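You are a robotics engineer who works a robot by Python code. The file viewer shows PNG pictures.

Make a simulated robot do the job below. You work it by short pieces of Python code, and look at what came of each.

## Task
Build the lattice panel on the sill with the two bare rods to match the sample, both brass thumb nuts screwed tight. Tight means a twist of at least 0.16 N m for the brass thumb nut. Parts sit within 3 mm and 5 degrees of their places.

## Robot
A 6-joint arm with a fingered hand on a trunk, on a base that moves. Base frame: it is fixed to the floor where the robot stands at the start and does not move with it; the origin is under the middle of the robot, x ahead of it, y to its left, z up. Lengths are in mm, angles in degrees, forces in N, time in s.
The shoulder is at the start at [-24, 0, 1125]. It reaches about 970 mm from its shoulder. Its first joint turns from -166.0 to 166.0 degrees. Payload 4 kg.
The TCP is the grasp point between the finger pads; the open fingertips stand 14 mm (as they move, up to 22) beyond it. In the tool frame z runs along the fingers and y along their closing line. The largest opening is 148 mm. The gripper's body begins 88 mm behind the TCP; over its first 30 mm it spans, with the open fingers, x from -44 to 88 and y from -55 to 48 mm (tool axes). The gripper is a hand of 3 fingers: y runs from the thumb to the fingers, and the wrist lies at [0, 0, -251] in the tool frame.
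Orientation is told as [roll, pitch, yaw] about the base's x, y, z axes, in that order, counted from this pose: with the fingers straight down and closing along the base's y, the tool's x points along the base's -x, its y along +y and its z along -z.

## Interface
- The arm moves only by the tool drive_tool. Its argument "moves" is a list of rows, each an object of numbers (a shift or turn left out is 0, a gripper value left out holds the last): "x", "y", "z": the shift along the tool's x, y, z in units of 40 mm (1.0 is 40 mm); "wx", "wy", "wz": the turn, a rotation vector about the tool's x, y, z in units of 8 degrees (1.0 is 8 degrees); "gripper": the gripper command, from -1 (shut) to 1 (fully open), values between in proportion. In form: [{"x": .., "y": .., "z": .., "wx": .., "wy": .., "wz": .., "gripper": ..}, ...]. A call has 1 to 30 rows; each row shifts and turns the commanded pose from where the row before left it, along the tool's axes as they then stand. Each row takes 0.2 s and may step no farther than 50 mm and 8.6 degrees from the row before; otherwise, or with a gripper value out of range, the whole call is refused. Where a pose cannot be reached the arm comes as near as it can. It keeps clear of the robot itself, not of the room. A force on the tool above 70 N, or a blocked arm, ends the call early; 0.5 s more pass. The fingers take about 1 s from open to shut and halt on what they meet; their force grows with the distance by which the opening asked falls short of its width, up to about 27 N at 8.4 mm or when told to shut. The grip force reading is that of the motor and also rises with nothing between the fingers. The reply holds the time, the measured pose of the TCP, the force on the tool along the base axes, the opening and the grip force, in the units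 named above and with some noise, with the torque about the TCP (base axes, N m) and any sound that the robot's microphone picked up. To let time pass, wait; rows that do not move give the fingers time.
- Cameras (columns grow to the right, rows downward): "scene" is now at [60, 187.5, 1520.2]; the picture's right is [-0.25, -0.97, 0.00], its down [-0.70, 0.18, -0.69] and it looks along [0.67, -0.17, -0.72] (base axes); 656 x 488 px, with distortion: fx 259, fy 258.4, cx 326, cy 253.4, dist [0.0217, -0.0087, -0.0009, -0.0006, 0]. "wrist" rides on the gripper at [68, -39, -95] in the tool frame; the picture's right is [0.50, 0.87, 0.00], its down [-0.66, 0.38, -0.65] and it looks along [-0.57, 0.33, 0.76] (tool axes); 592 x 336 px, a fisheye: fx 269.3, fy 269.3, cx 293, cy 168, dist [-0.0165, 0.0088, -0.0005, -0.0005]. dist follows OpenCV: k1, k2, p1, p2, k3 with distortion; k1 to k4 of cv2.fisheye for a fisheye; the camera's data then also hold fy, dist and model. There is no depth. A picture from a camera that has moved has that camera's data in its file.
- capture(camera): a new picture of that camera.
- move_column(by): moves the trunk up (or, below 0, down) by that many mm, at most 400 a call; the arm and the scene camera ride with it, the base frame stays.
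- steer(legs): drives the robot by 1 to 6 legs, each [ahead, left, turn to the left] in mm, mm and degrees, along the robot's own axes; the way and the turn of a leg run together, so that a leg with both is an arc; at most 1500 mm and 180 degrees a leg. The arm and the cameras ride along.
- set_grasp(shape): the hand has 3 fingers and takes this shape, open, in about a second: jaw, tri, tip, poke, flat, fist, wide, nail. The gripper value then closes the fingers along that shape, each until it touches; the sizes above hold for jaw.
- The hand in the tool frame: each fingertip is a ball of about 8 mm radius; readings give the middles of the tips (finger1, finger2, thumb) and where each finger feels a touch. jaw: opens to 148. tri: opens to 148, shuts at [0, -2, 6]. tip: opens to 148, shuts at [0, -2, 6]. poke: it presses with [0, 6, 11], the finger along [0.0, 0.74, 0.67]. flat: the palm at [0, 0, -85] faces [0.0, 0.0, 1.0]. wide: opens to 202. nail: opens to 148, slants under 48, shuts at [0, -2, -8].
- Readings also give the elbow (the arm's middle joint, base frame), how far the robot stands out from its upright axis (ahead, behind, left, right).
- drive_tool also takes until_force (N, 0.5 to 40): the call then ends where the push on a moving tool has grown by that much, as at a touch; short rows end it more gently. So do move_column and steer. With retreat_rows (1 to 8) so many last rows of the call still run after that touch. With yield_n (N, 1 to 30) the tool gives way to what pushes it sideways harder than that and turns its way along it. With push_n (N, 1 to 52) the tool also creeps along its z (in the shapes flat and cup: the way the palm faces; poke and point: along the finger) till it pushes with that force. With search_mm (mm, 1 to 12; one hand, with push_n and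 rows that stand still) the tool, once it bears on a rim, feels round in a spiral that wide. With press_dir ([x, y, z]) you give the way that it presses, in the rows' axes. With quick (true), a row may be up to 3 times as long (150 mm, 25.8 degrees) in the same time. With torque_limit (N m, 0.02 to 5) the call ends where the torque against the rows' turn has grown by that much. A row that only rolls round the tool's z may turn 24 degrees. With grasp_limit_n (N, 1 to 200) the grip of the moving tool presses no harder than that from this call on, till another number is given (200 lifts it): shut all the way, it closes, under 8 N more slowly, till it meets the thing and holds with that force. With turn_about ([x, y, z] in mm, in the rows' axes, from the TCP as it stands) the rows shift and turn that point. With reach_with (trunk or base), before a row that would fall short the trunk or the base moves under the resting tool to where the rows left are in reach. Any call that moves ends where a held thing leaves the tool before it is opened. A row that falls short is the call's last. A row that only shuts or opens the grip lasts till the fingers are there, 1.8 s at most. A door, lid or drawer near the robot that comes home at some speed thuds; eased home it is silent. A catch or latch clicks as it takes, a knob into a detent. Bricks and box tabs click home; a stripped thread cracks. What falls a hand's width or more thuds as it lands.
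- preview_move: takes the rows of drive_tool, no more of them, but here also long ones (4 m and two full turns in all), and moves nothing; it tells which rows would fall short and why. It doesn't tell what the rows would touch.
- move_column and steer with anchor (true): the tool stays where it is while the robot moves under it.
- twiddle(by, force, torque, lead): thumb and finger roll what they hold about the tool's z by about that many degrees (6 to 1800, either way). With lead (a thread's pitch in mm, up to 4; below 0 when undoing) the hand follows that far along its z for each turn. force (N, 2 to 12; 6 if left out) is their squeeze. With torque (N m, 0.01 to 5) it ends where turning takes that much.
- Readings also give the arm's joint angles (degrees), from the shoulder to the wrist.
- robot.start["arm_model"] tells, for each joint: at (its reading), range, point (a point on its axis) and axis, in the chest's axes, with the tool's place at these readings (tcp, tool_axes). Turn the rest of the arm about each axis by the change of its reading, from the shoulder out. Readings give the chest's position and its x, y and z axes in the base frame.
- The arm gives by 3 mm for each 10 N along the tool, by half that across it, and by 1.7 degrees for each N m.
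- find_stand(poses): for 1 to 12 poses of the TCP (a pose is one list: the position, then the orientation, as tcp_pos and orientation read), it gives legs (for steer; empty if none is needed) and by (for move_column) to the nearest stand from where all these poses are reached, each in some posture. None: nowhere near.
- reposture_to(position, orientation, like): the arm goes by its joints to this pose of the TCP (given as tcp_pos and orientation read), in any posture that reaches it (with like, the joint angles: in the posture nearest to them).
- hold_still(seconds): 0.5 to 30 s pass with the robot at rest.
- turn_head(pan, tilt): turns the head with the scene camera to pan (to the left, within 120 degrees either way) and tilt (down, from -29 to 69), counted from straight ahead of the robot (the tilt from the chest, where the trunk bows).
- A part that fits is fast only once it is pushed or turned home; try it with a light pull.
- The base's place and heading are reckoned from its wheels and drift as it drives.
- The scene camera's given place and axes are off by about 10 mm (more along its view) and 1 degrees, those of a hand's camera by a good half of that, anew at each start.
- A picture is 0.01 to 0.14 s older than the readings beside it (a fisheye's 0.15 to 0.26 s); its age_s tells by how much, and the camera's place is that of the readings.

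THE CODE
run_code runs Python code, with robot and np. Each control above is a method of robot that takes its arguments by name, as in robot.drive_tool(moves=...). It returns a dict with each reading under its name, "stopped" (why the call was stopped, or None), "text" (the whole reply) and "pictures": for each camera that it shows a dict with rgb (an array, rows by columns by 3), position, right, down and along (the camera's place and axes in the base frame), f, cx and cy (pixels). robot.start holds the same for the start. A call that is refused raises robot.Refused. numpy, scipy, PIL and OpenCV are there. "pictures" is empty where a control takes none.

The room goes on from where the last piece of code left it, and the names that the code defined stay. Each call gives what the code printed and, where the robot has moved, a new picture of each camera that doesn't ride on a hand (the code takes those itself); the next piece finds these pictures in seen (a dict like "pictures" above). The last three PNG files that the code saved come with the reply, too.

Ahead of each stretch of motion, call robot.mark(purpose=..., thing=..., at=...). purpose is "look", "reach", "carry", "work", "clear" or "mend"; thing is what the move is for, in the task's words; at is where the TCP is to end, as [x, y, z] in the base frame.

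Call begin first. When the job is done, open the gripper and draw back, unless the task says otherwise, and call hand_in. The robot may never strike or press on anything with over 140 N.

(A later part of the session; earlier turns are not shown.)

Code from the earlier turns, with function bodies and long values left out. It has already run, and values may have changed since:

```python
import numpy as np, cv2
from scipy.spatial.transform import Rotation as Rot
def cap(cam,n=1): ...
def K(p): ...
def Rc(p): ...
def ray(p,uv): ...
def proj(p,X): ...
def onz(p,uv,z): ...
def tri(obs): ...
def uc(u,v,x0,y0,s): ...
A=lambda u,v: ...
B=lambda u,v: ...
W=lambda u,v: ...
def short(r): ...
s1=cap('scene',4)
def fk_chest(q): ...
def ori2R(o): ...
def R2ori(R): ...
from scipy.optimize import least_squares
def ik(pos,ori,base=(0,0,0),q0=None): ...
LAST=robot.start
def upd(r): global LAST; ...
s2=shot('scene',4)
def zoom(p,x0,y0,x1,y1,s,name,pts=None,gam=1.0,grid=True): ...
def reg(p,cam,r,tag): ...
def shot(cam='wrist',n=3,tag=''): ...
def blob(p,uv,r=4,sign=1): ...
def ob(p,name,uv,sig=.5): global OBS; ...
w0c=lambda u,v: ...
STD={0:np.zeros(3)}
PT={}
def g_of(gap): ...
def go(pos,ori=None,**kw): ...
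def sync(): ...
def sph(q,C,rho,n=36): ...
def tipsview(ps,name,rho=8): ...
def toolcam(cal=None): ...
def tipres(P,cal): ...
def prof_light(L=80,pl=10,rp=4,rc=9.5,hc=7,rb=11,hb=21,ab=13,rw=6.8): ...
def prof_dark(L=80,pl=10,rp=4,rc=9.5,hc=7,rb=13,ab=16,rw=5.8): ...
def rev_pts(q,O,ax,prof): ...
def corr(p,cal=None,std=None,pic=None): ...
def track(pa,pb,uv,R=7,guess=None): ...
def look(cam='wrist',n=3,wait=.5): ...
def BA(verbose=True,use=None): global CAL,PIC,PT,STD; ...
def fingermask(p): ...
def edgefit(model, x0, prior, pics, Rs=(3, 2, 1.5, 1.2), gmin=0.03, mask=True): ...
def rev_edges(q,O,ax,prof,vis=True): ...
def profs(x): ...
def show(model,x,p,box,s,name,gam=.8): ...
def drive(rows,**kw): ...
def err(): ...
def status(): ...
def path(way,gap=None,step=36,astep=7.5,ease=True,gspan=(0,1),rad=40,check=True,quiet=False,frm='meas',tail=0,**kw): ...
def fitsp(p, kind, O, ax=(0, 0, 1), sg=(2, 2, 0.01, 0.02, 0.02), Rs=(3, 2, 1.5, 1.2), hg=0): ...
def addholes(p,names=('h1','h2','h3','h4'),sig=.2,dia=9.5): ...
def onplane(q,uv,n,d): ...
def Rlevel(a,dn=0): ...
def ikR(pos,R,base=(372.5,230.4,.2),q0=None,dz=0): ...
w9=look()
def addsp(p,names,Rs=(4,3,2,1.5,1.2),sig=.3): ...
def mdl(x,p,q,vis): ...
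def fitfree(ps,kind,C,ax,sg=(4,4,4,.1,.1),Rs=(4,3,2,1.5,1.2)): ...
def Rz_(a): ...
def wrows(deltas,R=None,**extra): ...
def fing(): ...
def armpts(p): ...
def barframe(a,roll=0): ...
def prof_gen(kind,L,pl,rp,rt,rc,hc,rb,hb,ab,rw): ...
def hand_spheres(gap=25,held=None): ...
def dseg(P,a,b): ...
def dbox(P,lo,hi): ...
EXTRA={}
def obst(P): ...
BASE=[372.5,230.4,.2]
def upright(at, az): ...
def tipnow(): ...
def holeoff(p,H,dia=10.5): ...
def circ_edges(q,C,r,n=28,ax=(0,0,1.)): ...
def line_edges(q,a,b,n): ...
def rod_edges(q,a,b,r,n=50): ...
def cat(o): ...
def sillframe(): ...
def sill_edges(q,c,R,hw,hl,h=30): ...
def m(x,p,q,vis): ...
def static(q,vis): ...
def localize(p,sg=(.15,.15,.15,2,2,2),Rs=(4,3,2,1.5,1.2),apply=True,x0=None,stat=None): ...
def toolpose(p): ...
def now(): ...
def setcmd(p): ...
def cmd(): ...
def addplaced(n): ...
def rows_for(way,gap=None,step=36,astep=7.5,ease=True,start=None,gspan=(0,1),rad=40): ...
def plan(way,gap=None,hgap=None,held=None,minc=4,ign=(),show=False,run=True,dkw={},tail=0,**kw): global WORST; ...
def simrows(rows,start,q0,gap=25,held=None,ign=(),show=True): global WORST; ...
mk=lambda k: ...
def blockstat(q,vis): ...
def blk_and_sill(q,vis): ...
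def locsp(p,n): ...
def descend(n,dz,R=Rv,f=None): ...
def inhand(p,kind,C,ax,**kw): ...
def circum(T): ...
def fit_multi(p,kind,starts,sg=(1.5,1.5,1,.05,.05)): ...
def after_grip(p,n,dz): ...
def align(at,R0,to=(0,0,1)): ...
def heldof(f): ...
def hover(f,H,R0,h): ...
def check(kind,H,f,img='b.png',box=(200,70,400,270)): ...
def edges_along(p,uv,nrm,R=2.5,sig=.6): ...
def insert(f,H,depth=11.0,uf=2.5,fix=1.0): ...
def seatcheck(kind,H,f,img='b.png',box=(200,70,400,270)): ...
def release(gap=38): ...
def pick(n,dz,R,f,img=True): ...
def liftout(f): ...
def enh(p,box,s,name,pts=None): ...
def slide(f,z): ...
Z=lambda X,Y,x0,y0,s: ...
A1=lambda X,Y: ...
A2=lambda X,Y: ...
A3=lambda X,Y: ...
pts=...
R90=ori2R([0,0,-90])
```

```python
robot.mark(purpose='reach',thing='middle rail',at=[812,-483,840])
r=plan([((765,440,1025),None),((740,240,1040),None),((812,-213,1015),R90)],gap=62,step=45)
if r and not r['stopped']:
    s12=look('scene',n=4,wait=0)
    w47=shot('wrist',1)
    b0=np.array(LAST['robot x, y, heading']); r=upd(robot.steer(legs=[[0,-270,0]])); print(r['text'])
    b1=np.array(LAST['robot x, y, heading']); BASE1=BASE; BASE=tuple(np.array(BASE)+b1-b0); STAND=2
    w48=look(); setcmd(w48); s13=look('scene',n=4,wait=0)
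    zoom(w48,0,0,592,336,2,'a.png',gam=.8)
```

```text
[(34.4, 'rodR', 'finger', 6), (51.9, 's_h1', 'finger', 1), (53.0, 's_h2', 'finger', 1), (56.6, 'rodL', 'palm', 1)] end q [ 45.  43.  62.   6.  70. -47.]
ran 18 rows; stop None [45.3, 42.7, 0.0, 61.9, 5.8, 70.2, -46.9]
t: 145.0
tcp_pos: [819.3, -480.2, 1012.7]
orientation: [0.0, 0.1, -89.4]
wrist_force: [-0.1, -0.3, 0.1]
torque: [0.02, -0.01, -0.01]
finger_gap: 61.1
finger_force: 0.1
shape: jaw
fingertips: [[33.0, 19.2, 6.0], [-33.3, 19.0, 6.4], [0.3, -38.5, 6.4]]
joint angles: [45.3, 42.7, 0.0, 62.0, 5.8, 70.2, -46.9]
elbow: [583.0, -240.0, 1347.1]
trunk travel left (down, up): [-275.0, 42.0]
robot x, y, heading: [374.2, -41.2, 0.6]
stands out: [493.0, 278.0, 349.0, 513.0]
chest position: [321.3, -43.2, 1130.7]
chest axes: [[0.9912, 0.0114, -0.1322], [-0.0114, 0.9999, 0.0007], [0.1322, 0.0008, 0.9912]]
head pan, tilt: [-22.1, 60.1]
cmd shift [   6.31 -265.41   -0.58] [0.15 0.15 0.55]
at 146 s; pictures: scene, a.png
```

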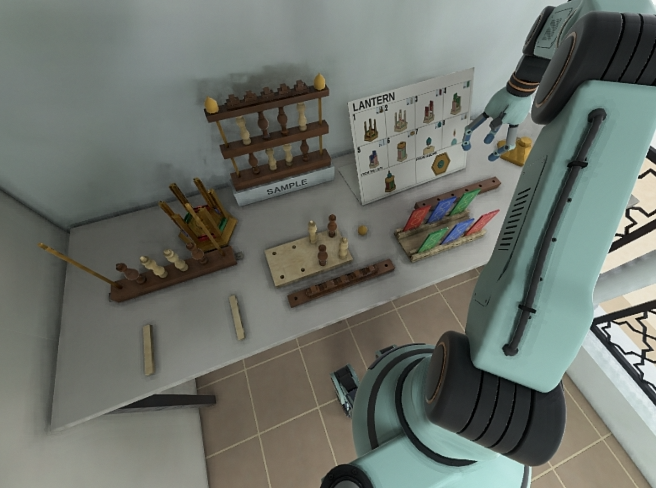

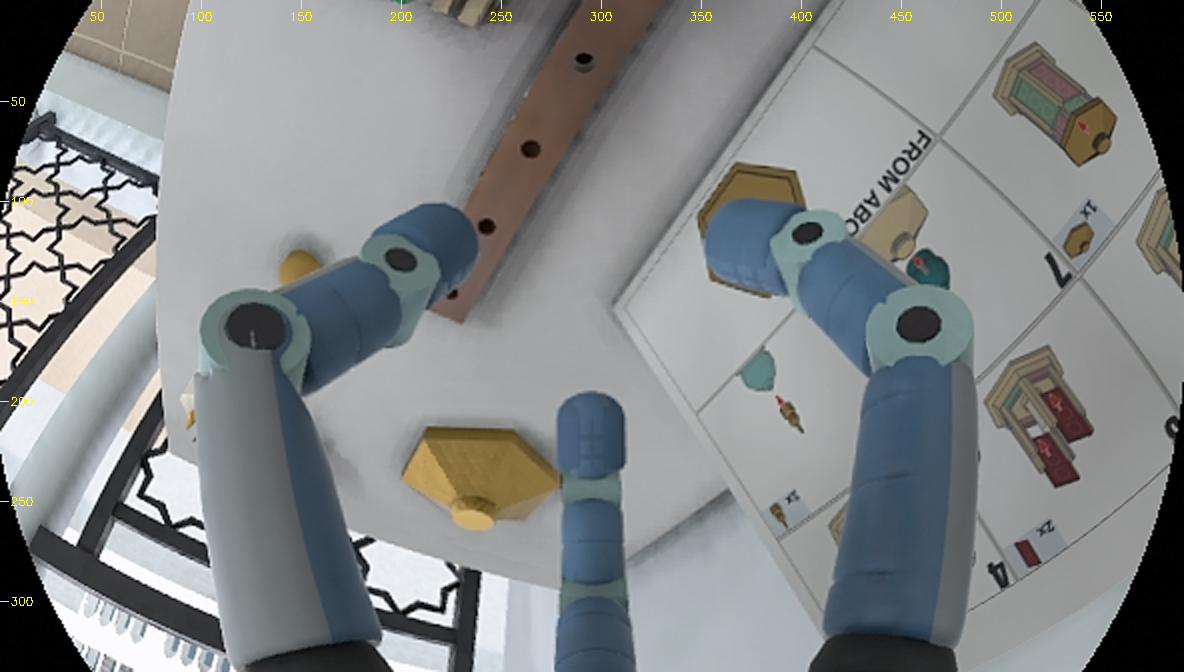

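```python
zoom(w48,180,0,350,170,6,'a.png',gam=.7,pts=proj(corr(w48),[PT['t_m%d'%i] for i in range(1,7)]+[PT['t_cBR'],PT['t_greenR']]))
zoom(s13,380,150,540,270,8,'b.png',gam=.8,pts=proj(corr(s13),[PT['t_m%d'%i] for i in range(1,7)]+[PT['t_cBR'],PT['t_greenR'],PT['t_greenL']]))
zoom(s12,100,40,540,330,3,'c.png',gam=.8)
```

```text
at 146 s; pictures: a.png, b.png, c.png
```

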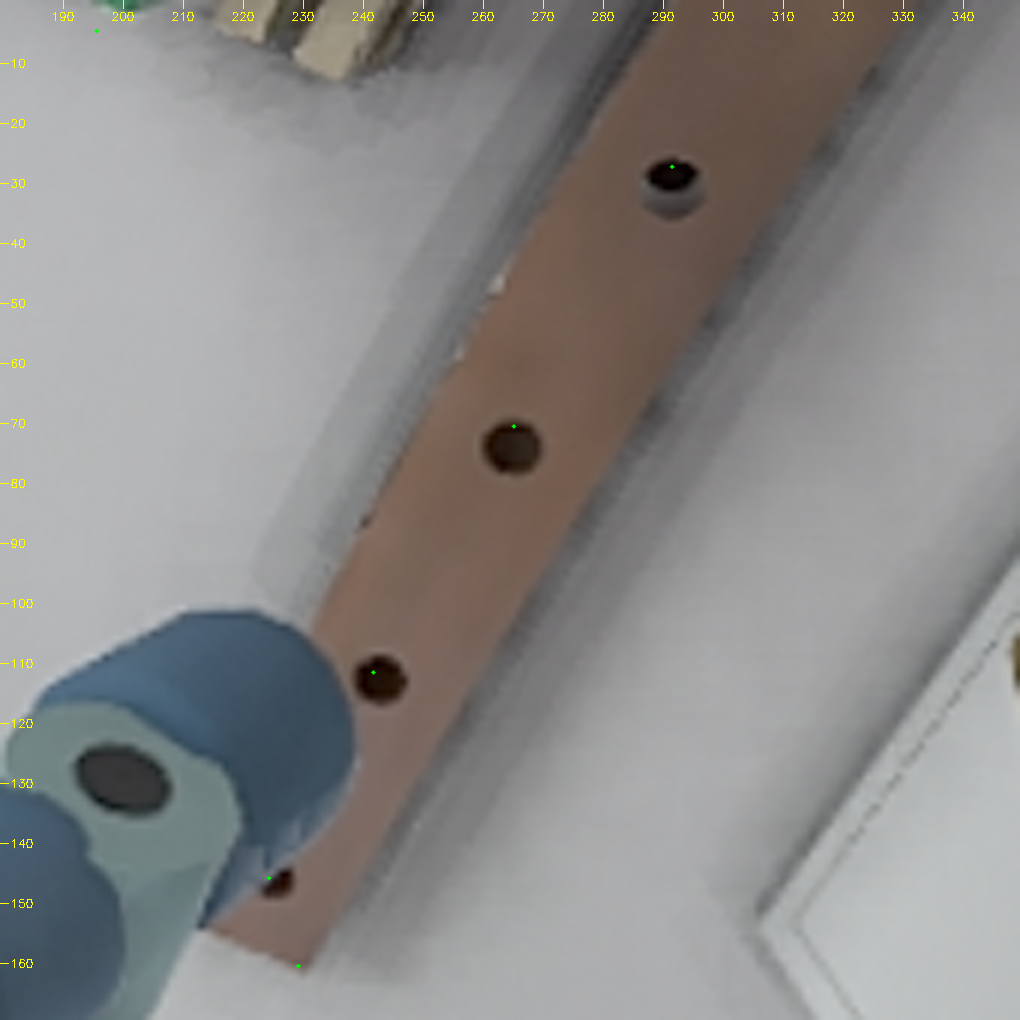

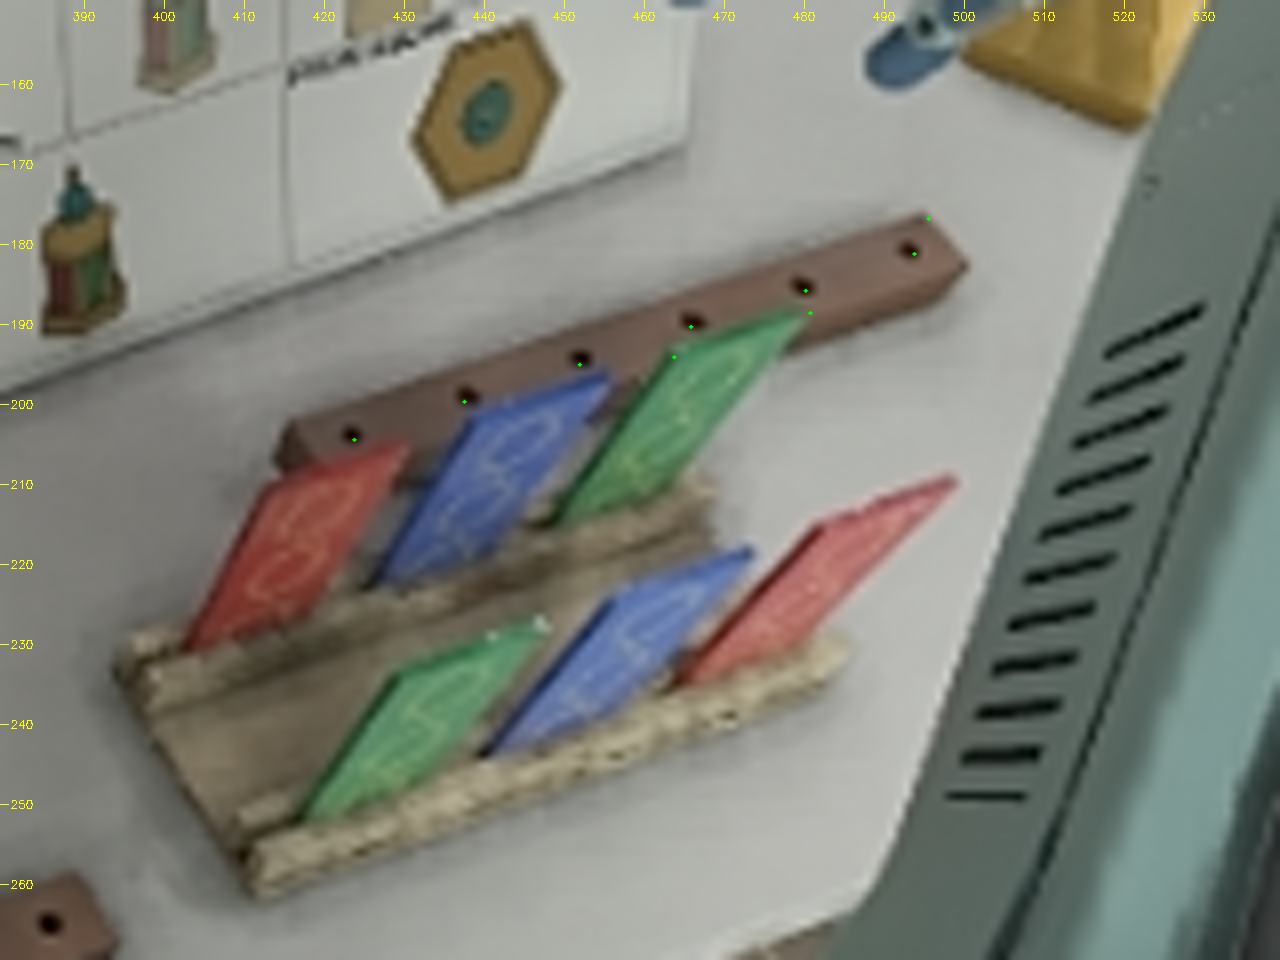

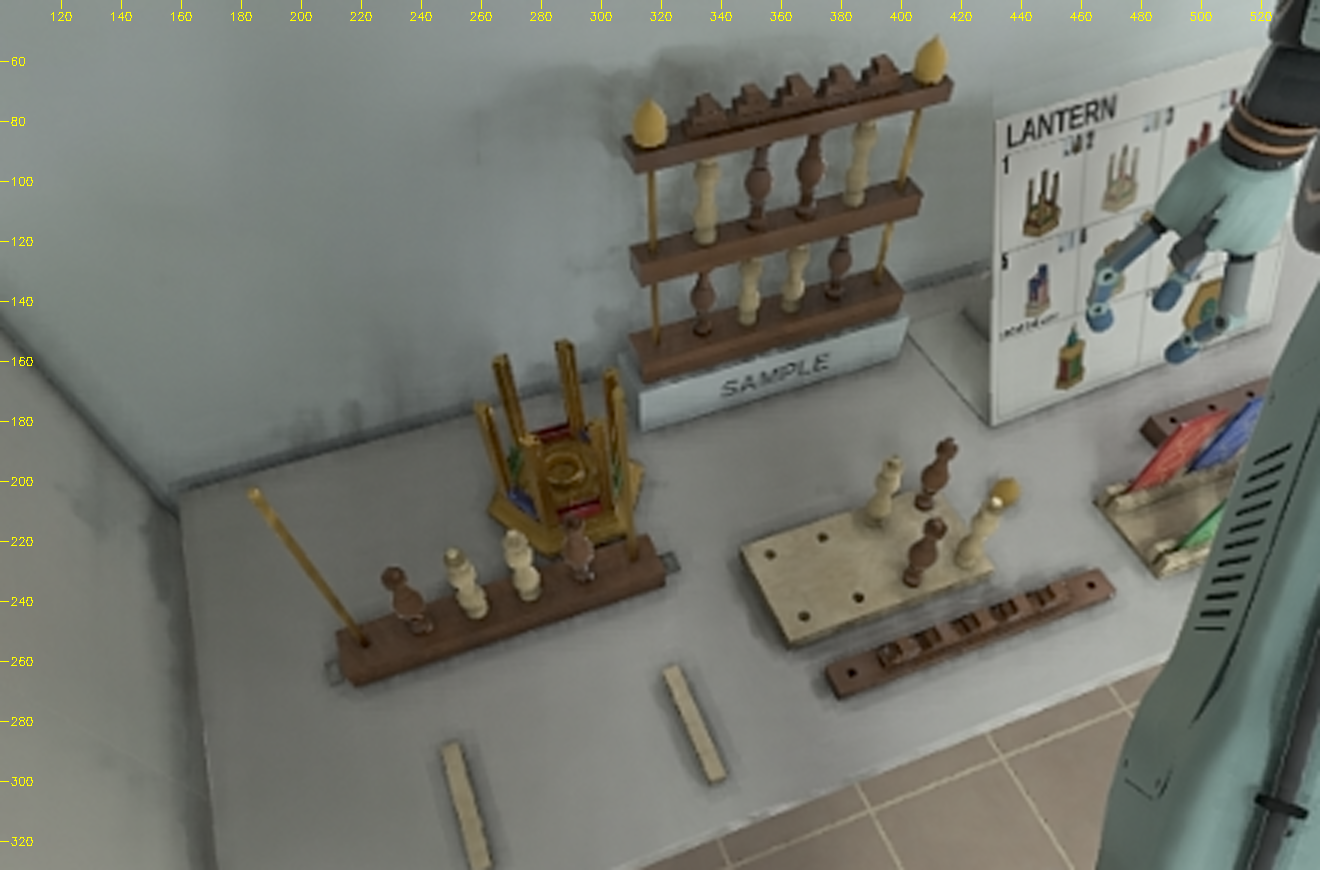

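```python
RAIL=dict(hw=15.,hl=155.,th=22.,rh=5.,re=4.2)
YH=np.array([135,81,27,-27,-81,-135.])
def box_vis_edges(q,c,R,hw,hl,th,n=90):
    # c = centre of the top face; R columns: across, along, up
    L=lambda *v:c+R@np.array(v,float); o=[]
    cam=R.T@(q['position']-c)
    for s in(-1,1):
        o.append(line_edges(q,L(s*hw,-hl,0),L(s*hw,hl,0),n)); o.append(line_edges(q,L(-hw,s*hl,0),L(hw,s*hl,0),12))
        P,N,ok=line_edges(q,L(s*hw,-hl,-th),L(s*hw,hl,-th),n); o.append((P,N,ok&(s*cam[0]>hw+12)))
        P,N,ok=line_edges(q,L(-hw,s*hl,-th),L(hw,s*hl,-th),12); o.append((P,N,ok&(s*cam[1]>hl+12)))
    return o
def rail_edges(q,c,R,d=None,holes=range(6)):
    d=d or RAIL; o=box_vis_edges(q,c,R,d['hw'],d['hl'],d['th'])
    for i in holes: o.append(circ_edges(q,c+R@np.array([0,YH[i],0]),d['re'] if i in(0,5) else d['rh'],32,ax=R[:,2]))
    return cat(o)
RV=lambda v:Rot.from_rotvec(np.radians(v)).as_matrix()
def m_(x,p,q,vis): return rail_edges(q,x[:3],RV([0,0,x[3]]),dict(hw=x[4],hl=x[5],th=22,rh=x[6],re=x[7]))
q=corr(w48); hs=[onz(q,blob(w48,uv,7),843.5)[0] for uv in[(291.5,30.5),(264.5,73.5),(242.5,112.5)]]; print(np.round(hs,1))
c0=(hs[0]+hs[1])/2
x0=np.r_[c0,-.5,15,155,5,4.2]
x,sd,inf,T=edgefit(m_,x0,lambda x:(x-x0)/np.array([3,3,3,1,2,4,1,1]),[w48],Rs=(4,3,2,1.5,1.2)); print(x.round(2),sd.round(2),inf)
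show(m_,x,w48,(180,0,350,170),6,'a.png',gam=.7); XR=x
```

```text
[[ 803.2 -454.   843.5]
 [ 803.2 -509.8  843.5]
 [ 802.7 -564.1  843.5]]
[ 803.47 -482.22  845.08   -0.62   16.16  155.34    5.11    4.41] [0.15 0.42 1.14 0.1  0.13 0.91 0.12 1.17] (239, 0.11)
at 146 s; pictures: a.png
```

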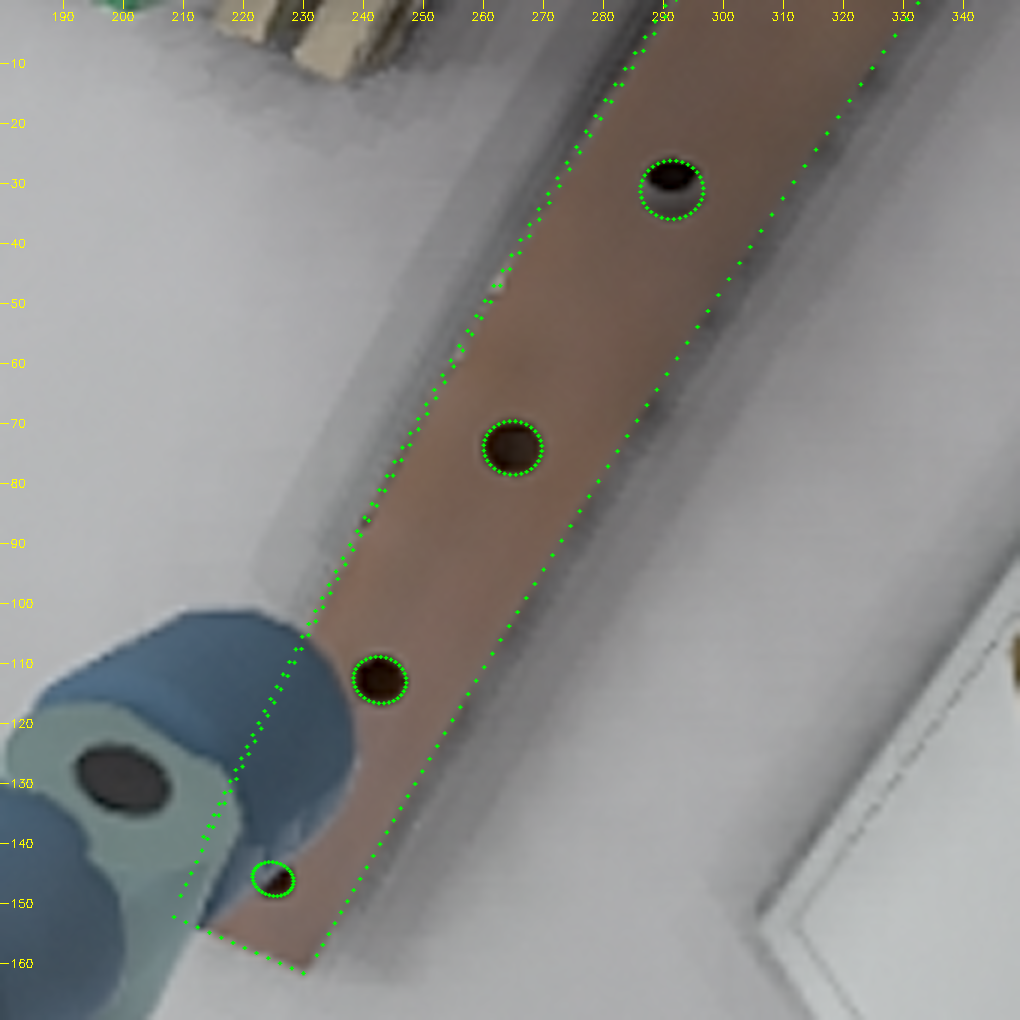

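```python
RAIL.update(hw=16,hl=155,th=24,rh=5.1,re=4.3)
Rg=RV([0,0,XR[3]])@R90; Cr=XR[:3].copy()
Pg=Cr+RV([0,0,XR[3]])@np.array([9.6,0,0]); Pg[2]=840.5
EXTRA['midrail']=lambda P:dbox(P,(787.5,-640,820),(819.5,-326,845))
r=plan([(Pg+[0,0,26],Rg)],step=30,hgap=61,minc=3)
w49=look(); setcmd(w49); s14=look('scene',n=4,wait=0)
def fitrail(p,c,R,sg=(3,3,3,.3,.3,1),Rs=(5,3,2,1.5,1.2),d=None,edges=None):
    edges=edges or rail_edges
    m=lambda x,p,q,vis:edges(q,c+x[:3],RV(x[3:6])@R,d)
    x,sd,inf,T=edgefit(m,np.zeros(6),lambda x:x/np.array(sg),p if isinstance(p,list) else [p],Rs=Rs)
    Rn=RV(x[3:6])@R; print('rail',(c+x[:3]).round(2),np.degrees(Rot.from_matrix(Rn).as_rotvec()).round(2),'sd',sd.round(2),inf)
    return dict(c=c+x[:3],R=Rn,m=m,x=x)
f=fitrail(w49,Cr,RV([0,0,XR[3]]))
t,R=cmd(); print('rail in tool',(R.T@(f['c']-t)).round(2))
show(f['m'],f['x'],w49,(0,0,592,336),2,'a.png',gam=.7)
zoom(s14,400,110,560,250,7,'b.png',gam=.8)
```

```text
[(11.4, 'midrail', 'finger', 7), (18.9, 'panes', 'cam', 7), (31.0, 'table', 'finger', 7), (57.8, 'card', 'finger', 7)] end q [ 44.  54.  66.   6.  55. -46.]
ran 7 rows; stop None [44.6, 53.1, 0.0, 67.6, 6.9, 54.0, -47.4]
cmd shift [ 1.12 -1.78 -0.73] [ 0.17 -0.25  0.26]
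rail [ 803.97 -482.58  845.18] [-0.02 -0.11 -0.52] sd [0.08 0.16 0.25 0.11 0.27 0.05] (331, 0.09)
rail in tool [  1.4  -10.32  20.55]
at 148 s; pictures: scene, a.png, b.png
```

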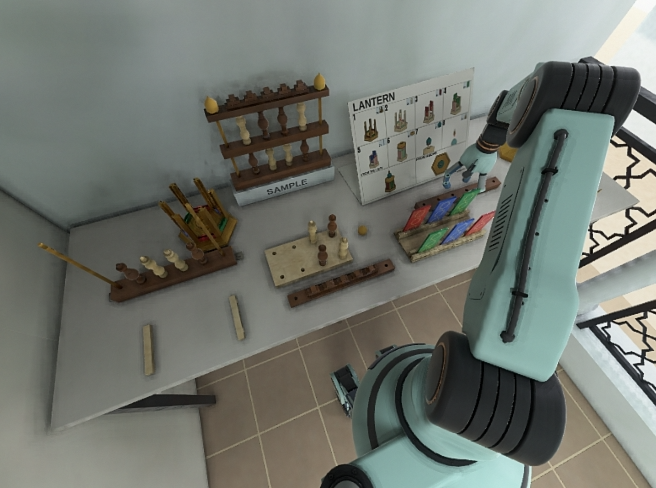

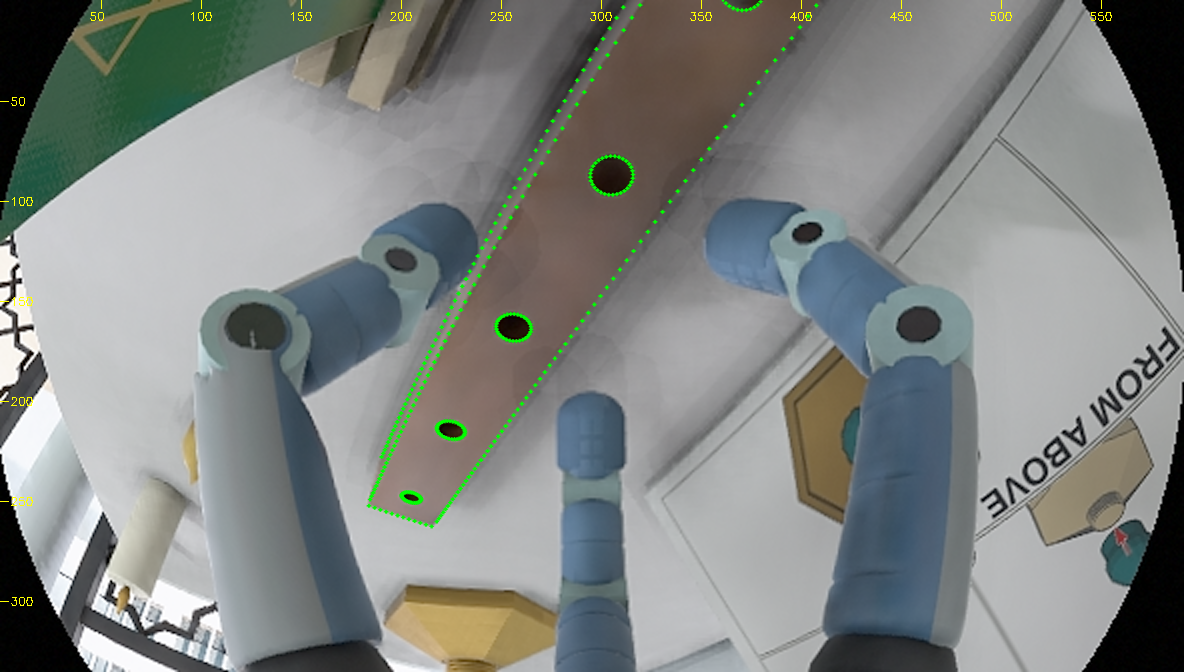

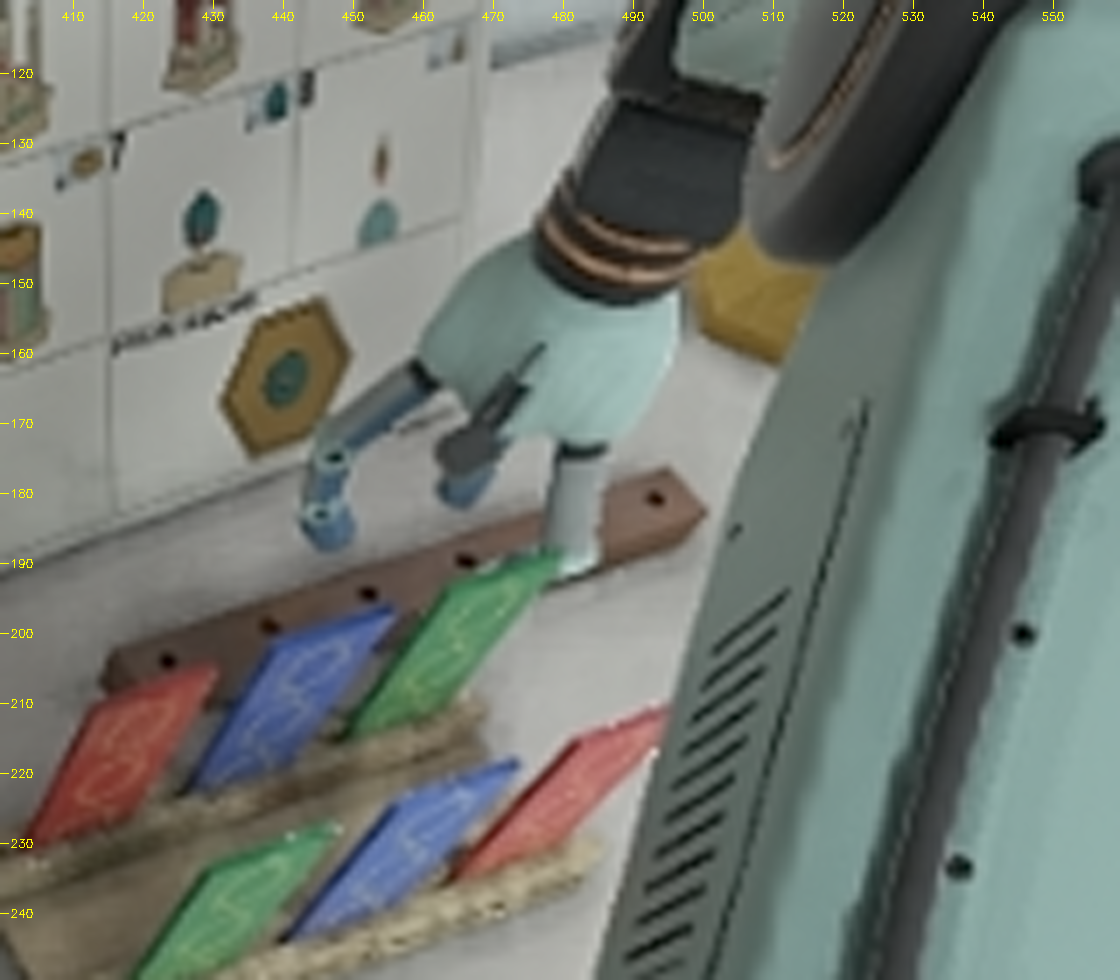

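```python
t,R=cmd(); Rg=RV([0,0,-.52])@R90; Pg=f['c']-Rg@np.array([0,-9.6,-4.5])
r=plan([(Pg,Rg)],step=12,hgap=61,minc=2.5,tail=1)
print(LAST.get('touch'),LAST['wrist_force'])
if r and not r['stopped'] and not LAST.get('touch'):
    drive([{'gripper':-1}],grasp_limit_n=12); fing()
    w50=look(wait=.6); fing(); status(); setcmd(w50)
    zoom(w50,0,0,592,336,2,'a.png',gam=.7,pts=proj(corr(w50),rail_edges(corr(w50),f['c'],f['R'])[0]))
```

```text
[(3.7, 'midrail', 'finger', 2), (5.2, 'table', 'finger', 4), (15.2, 'panes', 'cam', 3), (53.5, 'card', 'finger', 4)] end q [ 44.  56.  66.   7.  53. -47.]
ran 5 rows; stop None [44.2, 54.8, 0.0, 68.4, 6.6, 51.2, -46.5]
None [0.7, -0.6, 0.1]
   tips [[24.0, 12.8, 5.7], [-20.3, 12.8, 6.4], [-0.3, -33.8, 6.2]] touch [None, [-19.9, 5.5, 6.7], [0.1, -26.8, 6.5]] gap 41.5 force 0.1 F [0.3, -0.3, 0.2]
   tips [[14.2, 10.8, 2.8], [-10.4, 10.8, 4.1], [-0.5, -32.2, 6.9]] touch [[14.6, 5.0, 3.5], [-11.2, 5.3, 4.5], [-0.2, -26.9, 5.5]] gap 38.4 force 11.9 F [-0.4, -0.2, -0.2]
t 150.7 stop None | pose [ 812.1 -481.9  840.7] [  0.01  -0.24 -90.87] err [-1.49  0.73  0.02 -0.24 -0.   -0.35] F [-0.4, -0.2, -0.2] T [0.0, 0.01, 0.01] gap 38.4 11.9
cmd shift [-1.49  0.73  0.02] [-0.24 -0.   -0.35]
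at 151 s; pictures: scene, a.png
```

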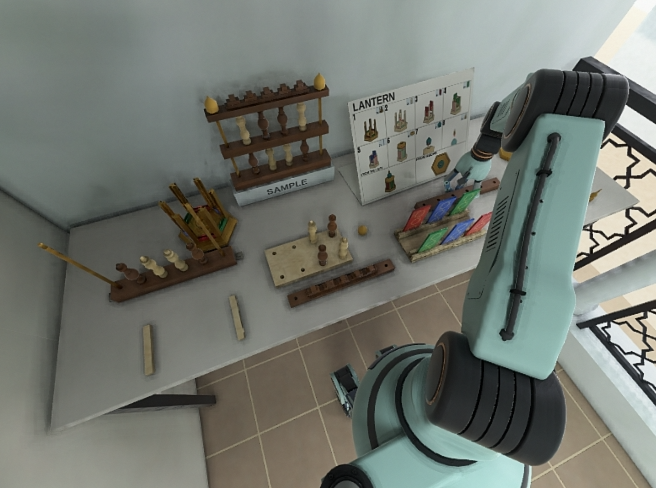

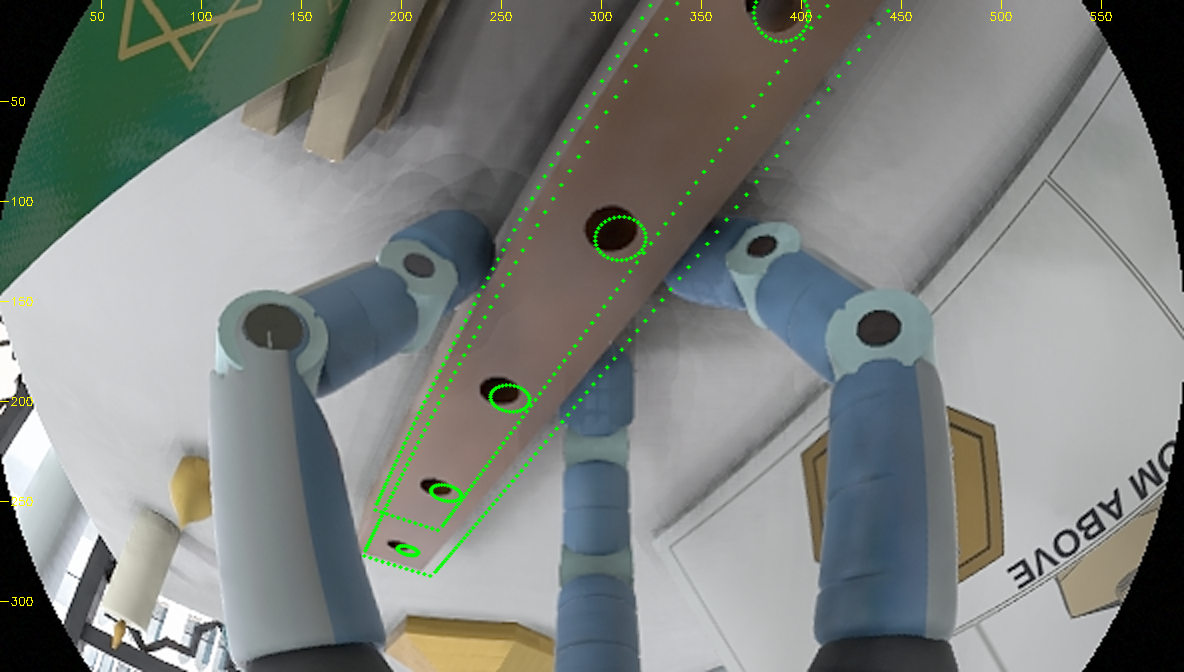

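```python
f=fitrail(w50,f['c']+[-2.5,1,0],f['R'],sg=(3,3,1,.5,1,1))
t,R=cmd(); RT=dict(c=R.T@(f['c']-t),R=R.T@f['R']); print(RT['c'].round(2))
robot.mark(purpose='carry',thing='middle rail',at=[866,423,955])
EXTRA.pop('midrail')
r=drive(wrows([[0,0,d] for d in(2,5,10,18,27,32,32,27,15,5)])); print(r['stopped']); fing()
w51=look(); fing(); status(); setcmd(w51); print(LAST['mean force'])
def railinhand(p,RT,sg=(2,2,3,1,2,1),**kw):
    t,R=toolpose(p); f=fitrail(p,t+R@RT['c'],R@RT['R'],sg=sg,**kw); T=dict(c=R.T@(f['c']-t),R=R.T@f['R'])
    print('  in tool',T['c'].round(2),np.degrees(Rot.from_matrix(R90@T['R']).as_rotvec()).round(2)); return f,T
f,RT=railinhand(w51,RT)
show(f['m'],f['x'],w51,(100,0,480,336),3,'a.png',gam=.7)
```

```text
rail [ 800.99 -481.81  844.74] [ 0.05  0.05 -1.22] sd [0.07 0.13 0.17 0.09 0.25 0.05] (315, 0.1)
[ -0.05 -11.09  -4.05]
None
   tips [[10.3, 8.2, 2.3], [-7.1, 8.7, 3.4], [-0.5, -32.2, 6.9]] touch [[8.7, 3.3, 3.0], [-7.2, 4.0, 5.2], [0.2, -28.2, 5.8]] gap 36.3 force 12.1 F [0.1, -0.3, -1.7]
   tips [[10.3, 8.2, 2.3], [-7.1, 8.7, 3.4], [-0.2, -33.4, 6.5]] touch [[10.0, 3.0, 3.3], [-6.6, 3.9, 5.4], [-0.2, -29.2, 5.7]] gap 36.4 force 11.7 F [0.5, -0.1, -2.5]
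t 153.7 stop None | pose [ 814.8 -481.4 1013.6] [  0.02  -0.22 -90.91] err [ 2.67  0.51 -0.11  0.02 -0.02 -0.05] F [0.5, -0.1, -2.5] T [0.05, -0.01, 0.02] gap 36.4 11.7
cmd shift [ 2.67  0.51 -0.11] [ 0.02 -0.02 -0.05]
[0.06, -0.36, -1.78]
rail [ 801.93 -480.29 1018.43] [-1.07 -4.17  1.1 ] sd [0.07 0.16 0.23 0.1  0.9  0.05] (254, 0.13)
  in tool [  0.92 -12.84  -4.86] [-0.82 -4.16  2.  ]
at 154 s; pictures: scene, a.png
```

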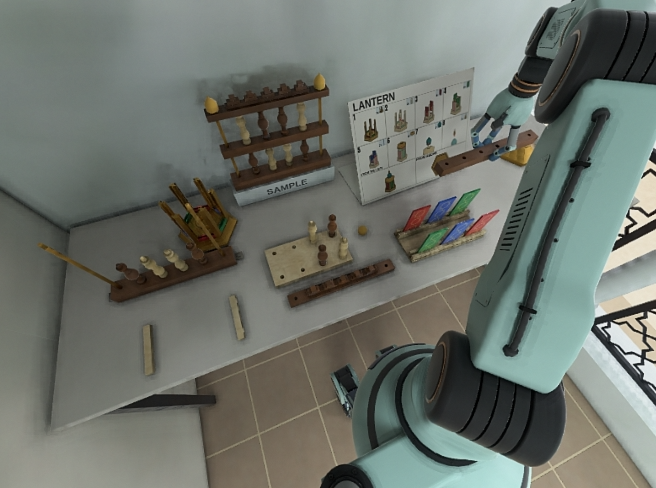

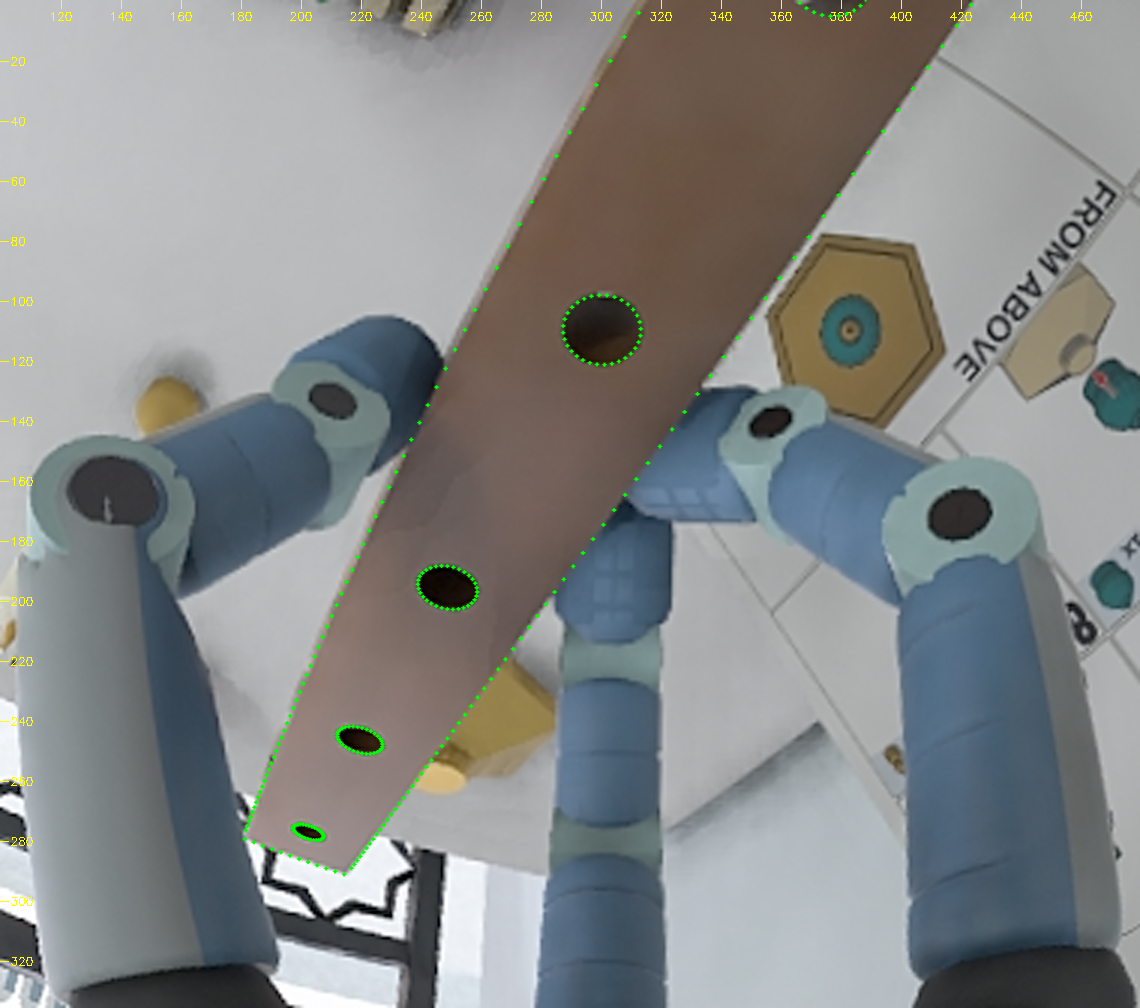

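```python
b0=np.array(LAST['robot x, y, heading']); r=upd(robot.steer(legs=[[0,270,-0.4]])); print(r['stopped'],r['robot x, y, heading'])
b1=np.array(LAST['robot x, y, heading']); BASE=tuple(np.array(BASE)+b1-b0); STAND=3; print(BASE)
w52=look(); fing(); setcmd(w52); s15=look('scene',n=4,wait=0)
f,RT=railinhand(w52,RT)
zoom(w52,220,0,400,200,5,'a.png',gam=.7)
q=corr(s15); zoom(s15,160,160,400,320,5,'b.png',gam=.8,pts=proj(q,static(q,True)[0][::3]))
```

```text
None [371.6, 229.6, 1.2]
(np.float64(366.00000000000006), np.float64(231.89999999999998), np.float64(1.2999999999999998))
   tips [[10.3, 7.5, 2.2], [-6.7, 7.9, 2.5], [-0.2, -33.4, 6.5]] touch [[10.2, 1.7, 4.2], [-7.4, 3.2, 6.1], [0.5, -29.4, 5.7]] gap 37.3 force 12.3 F [0.8, 0.2, -1.5]
cmd shift [ -2.   272.06   0.29] [-0.04 -0.05  0.35]
rail [ 799.15 -208.22 1018.68] [-1.38 -4.71  1.59] sd [0.09 0.21 0.28 0.1  0.98 0.05] (251, 0.16)
  in tool [  1.   -13.61  -4.83] [-1.09 -4.65  2.14]
at 157 s; pictures: scene, a.png, b.png
```

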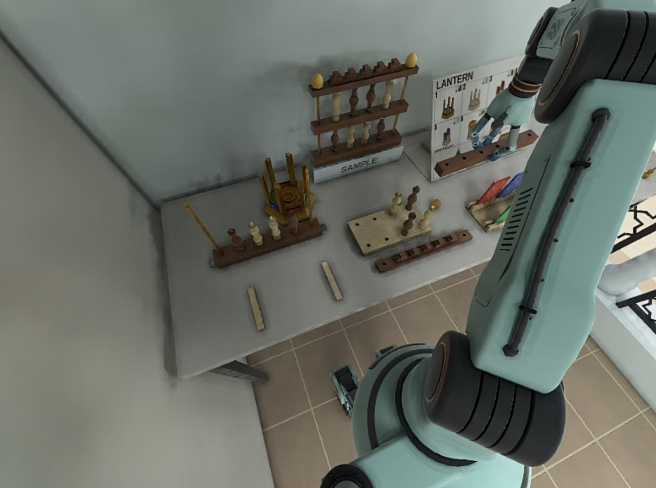

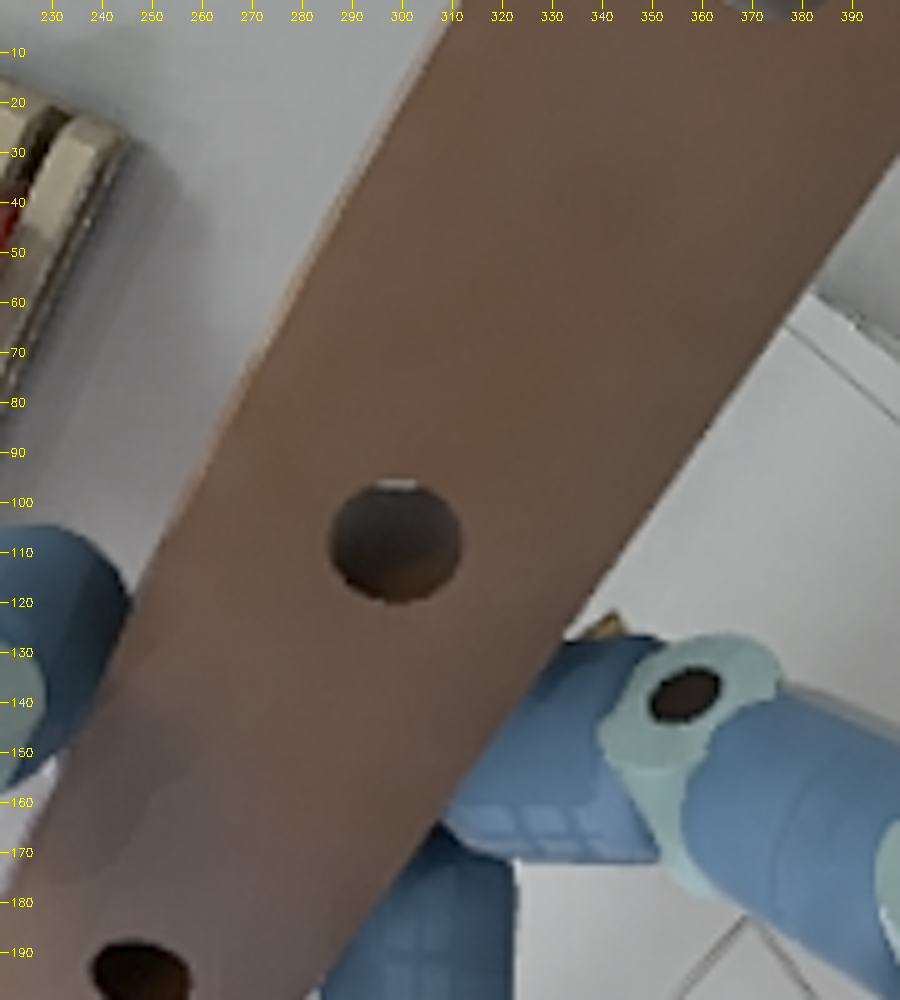

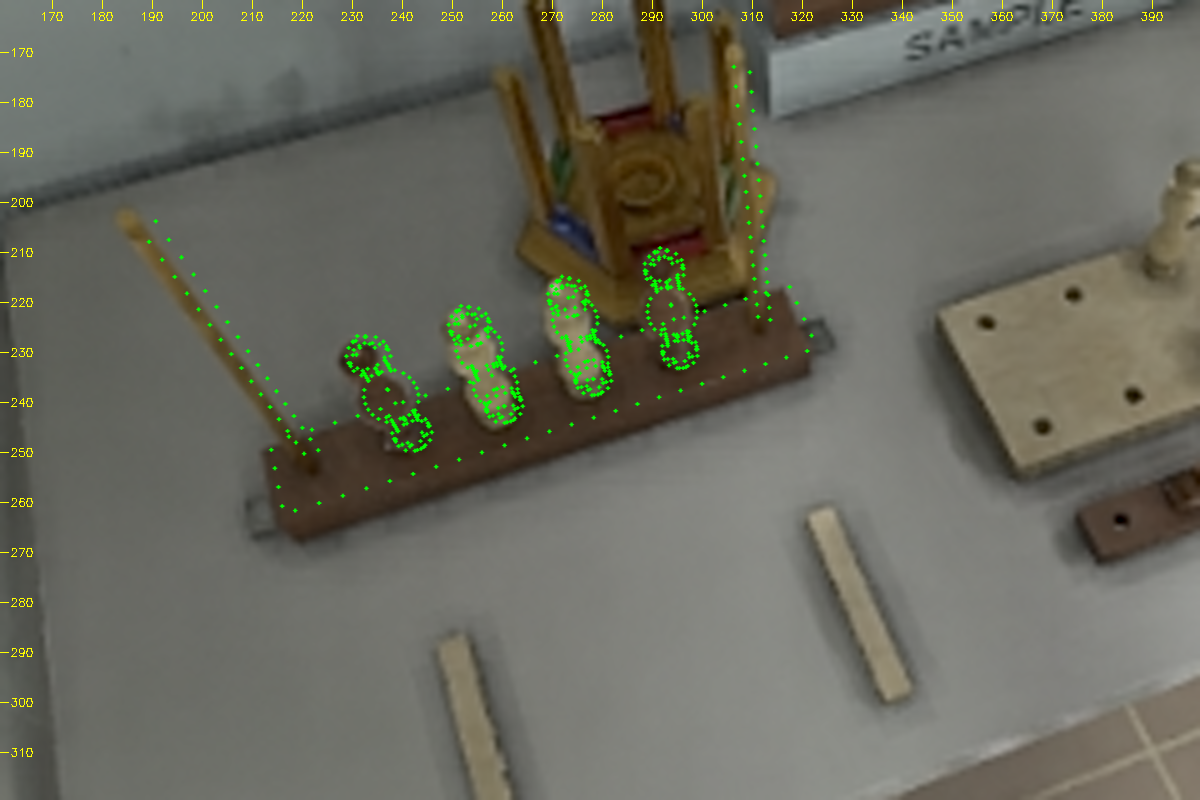

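```python
def standfit(ref,new,stand,box=(170,150,480,340),z=835):
    g=lambda p:cv2.resize(np.clip(p['f32'].mean(2),0,255),None,fx=3,fy=3,interpolation=cv2.INTER_CUBIC).clip(0,255).astype(np.uint8)
    a,b=g(ref),g(new); qr=corr(ref); m=np.zeros_like(a); m[box[1]*3:box[3]*3,box[0]*3:box[2]*3]=255
    c=cv2.goodFeaturesToTrack(a,300,.02,12,mask=m,blockSize=9); uv=(c[:,0]+.5)/3-.5; X=onz(qr,uv,z)
    k=(X[:,0]>585)&(X[:,0]<900)&(X[:,1]<700)&(X[:,1]>-200); c=c[k]; X=X[k]
    STD[stand]=np.zeros(3); c2=((proj(corr(new),X)+.5)*3-.5).astype(np.float32)[:,None]
    c2,st_,e=cv2.calcOpticalFlowPyrLK(a,b,c,c2,winSize=(31,31),maxLevel=2,flags=cv2.OPTFLOW_USE_INITIAL_FLOW); k=(st_[:,0]>0)&(e[:,0]<np.percentile(e,75)); t=(c2[k,0]+.5)/3-.5; X=X[k]
    def fn(x): STD[stand]=x; return (proj(corr(new),X)-t).ravel()
    s=least_squares(fn,np.zeros(3),loss='soft_l1',f_scale=.15); STD[stand]=s.x; print(stand,s.x.round(2),len(X),np.median(np.abs(s.fun)).round(3)); return s.x
standfit(s12,s15,3)
q=corr(s15); zoom(s15,160,160,400,320,5,'b.png',gam=.8,pts=proj(q,static(q,True)[0][::3]))
print(corr(s12)['position'],corr(s15)['position'],corr(s12)['right'],corr(s15)['right'])
setcmd(w52); print(cmd())
# roll from the sliver of the side face
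tc=toolcam()
for roll in(-3,-4,-5,-6):
    Rr=R90.T@RV([-1.09,roll,2.14]); c=RT['c']
    for yy in(70,50,20): 
        a,b=proj(tc,[c+Rr@[-16,yy,0],c+Rr@[-16,yy,-24]]); d=proj(tc,[c+Rr@[-16,yy+1,0]])[0]-a; d/=np.linalg.norm(d); print(roll,yy,a.round(0),np.cross(d,b-a).round(1),end=' | ')
    print()
for v in(5,40,70,95): print(v,np.round(w52['f32'][v,int(309-v*.52)-8:int(309-v*.52)+8,:].mean(1)).astype(int), int(309-v*.52)-8)
```

```text
Traceback (most recent call last):
  File "code97", line 10, in <module>
    standfit(s12,s15,3)
    ~~~~~~~~^^^^^^^^^^^
  File "code97", line 7, in standfit
    c2,st_,e=cv2.calcOpticalFlowPyrLK(a,b,c,c2,winSize=(31,31),maxLevel=2,flags=cv2.OPTFLOW_USE_INITIAL_FLOW); k=(st_[:,0]>0)&(e[:,0]<np.percentile(e,75)); t=(c2[k,0]+.5)/3-.5; X=X[k]
             ~~~~~~~~~~~~~~~~~~~~~~~~^^^^^^^^^^^^^^^^^^^^^^^^^^^^^^^^^^^^^^^^^^^^^^^^^^^^^^^^^^^^^^^^^^^^^^^^
cv2.error: OpenCV(4.12.0) :-1: error: (-5:Bad argument) in function 'calcOpticalFlowPyrLK'
> Overload resolution failed:
>  - Layout of the output array nextPts is incompatible with cv::Mat
>  - Expected Ptr<cv::UMat> for argument 'nextPts'
at 157 s; pictures: none, as the robot has not moved
```

```python
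def standfit(ref,new,stand,box=(170,150,480,340),z=835):
    g=lambda p:cv2.resize(np.clip(p['f32'].mean(2),0,255),None,fx=3,fy=3,interpolation=cv2.INTER_CUBIC).clip(0,255).astype(np.uint8)
    a,b=g(ref),g(new); qr=corr(ref); m=np.zeros_like(a); m[box[1]*3:box[3]*3,box[0]*3:box[2]*3]=255
    c=cv2.goodFeaturesToTrack(a,300,.02,12,mask=m,blockSize=9); uv=(c[:,0]+.5)/3-.5; X=onz(qr,uv,z)
    k=(X[:,0]>585)&(X[:,0]<900)&(X[:,1]<700)&(X[:,1]>-200); c=np.ascontiguousarray(c[k]); X=X[k]
    STD[stand]=np.zeros(3); c2=np.array((proj(corr(new),X)+.5)*3-.5,np.float32,order='C').reshape(-1,1,2).copy()
    c2,st_,e=cv2.calcOpticalFlowPyrLK(a,b,c,c2,winSize=(31,31),maxLevel=2,flags=cv2.OPTFLOW_USE_INITIAL_FLOW); k=(st_[:,0]>0)&(e[:,0]<np.percentile(e,75)); t=(c2[k,0]+.5)/3-.5; X=X[k]
    def fn(x): STD[stand]=x; return (proj(corr(new),X)-t).ravel()
    s=least_squares(fn,np.zeros(3),loss='soft_l1',f_scale=.15); STD[stand]=s.x; print(stand,s.x.round(2),len(X),np.median(np.abs(s.fun)).round(3)); return s.x
standfit(s12,s15,3)
q=corr(s15); zoom(s15,160,160,400,320,5,'b.png',gam=.8,pts=proj(q,static(q,True)[0][::3]))
print(corr(s12)['position'],corr(s15)['position'],corr(s12)['right'],corr(s15)['right'])
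setcmd(w52); print(cmd())
tc=toolcam()
for roll in(-3,-4,-5,-6):
    Rr=R90.T@RV([-1.09,roll,2.14]); c=RT['c']
    for yy in(70,50,20): 
        a,b=proj(tc,[c+Rr@[-16,yy,0],c+Rr@[-16,yy,-24]]); d=proj(tc,[c+Rr@[-16,yy+1,0]])[0]-a; d/=np.linalg.norm(d); print(roll,yy,a.round(0),round(d[0]*(b-a)[1]-d[1]*(b-a)[0],1),end=' | ')
    print()
for v in(5,40,70,95): print(v,np.round(w52['f32'][v,int(309-v*.52)-8:int(309-v*.52)+8,:].mean(1)).astype(int), int(309-v*.52)-8)
```

```text
3 [-0.82 -3.65 -0.58] 99 0.075
[ 410.8719563   414.27044135 1498.36523177] [ 409.814883    414.72663328 1498.36546409] [-0.37752579 -0.92598219 -0.00559205] [-0.37443095 -0.92723782 -0.00561206]
cmd shift [-4.95 -3.76  0.  ] [ 0.   -0.   -0.58]
(array([ 807.79886926, -213.13367401, 1013.86485257]), array([[ 0.01989044,  0.99980147,  0.00118355],
       [ 0.99979136, -0.01988471, -0.00467248],
       [-0.00464801,  0.00127624, -0.99998838]]))
-3 70 [317.  -9.] -3.0 | -3 50 [289.  39.] -2.9 | -3 20 [254. 106.] -2.5 | 
-4 70 [317.  -9.] -2.0 | -4 50 [289.  39.] -1.9 | -4 20 [254. 105.] -1.6 | 
-5 70 [317.  -9.] -1.0 | -5 50 [289.  39.] -1.0 | -5 20 [254. 105.] -0.8 | 
-6 70 [317.  -9.] -0.0 | -6 50 [289.  38.] -0.0 | -6 20 [255. 105.] 0.1 | 
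5 [129 128 126 126 127 127 126 125 118 109 106  71  54  55  56  56] 298
40 [127 126 126 127 128 128 117  87  95  64  52  54  55  56  56  55] 280
70 [107 108 108 110 112 114 103  96  93  61  56  56  57  57  57  55] 264
95 [94 93 93 93 93 93 87 83 78 70 56 57 58 58 58 57] 251
at 157 s; pictures: b.png
```

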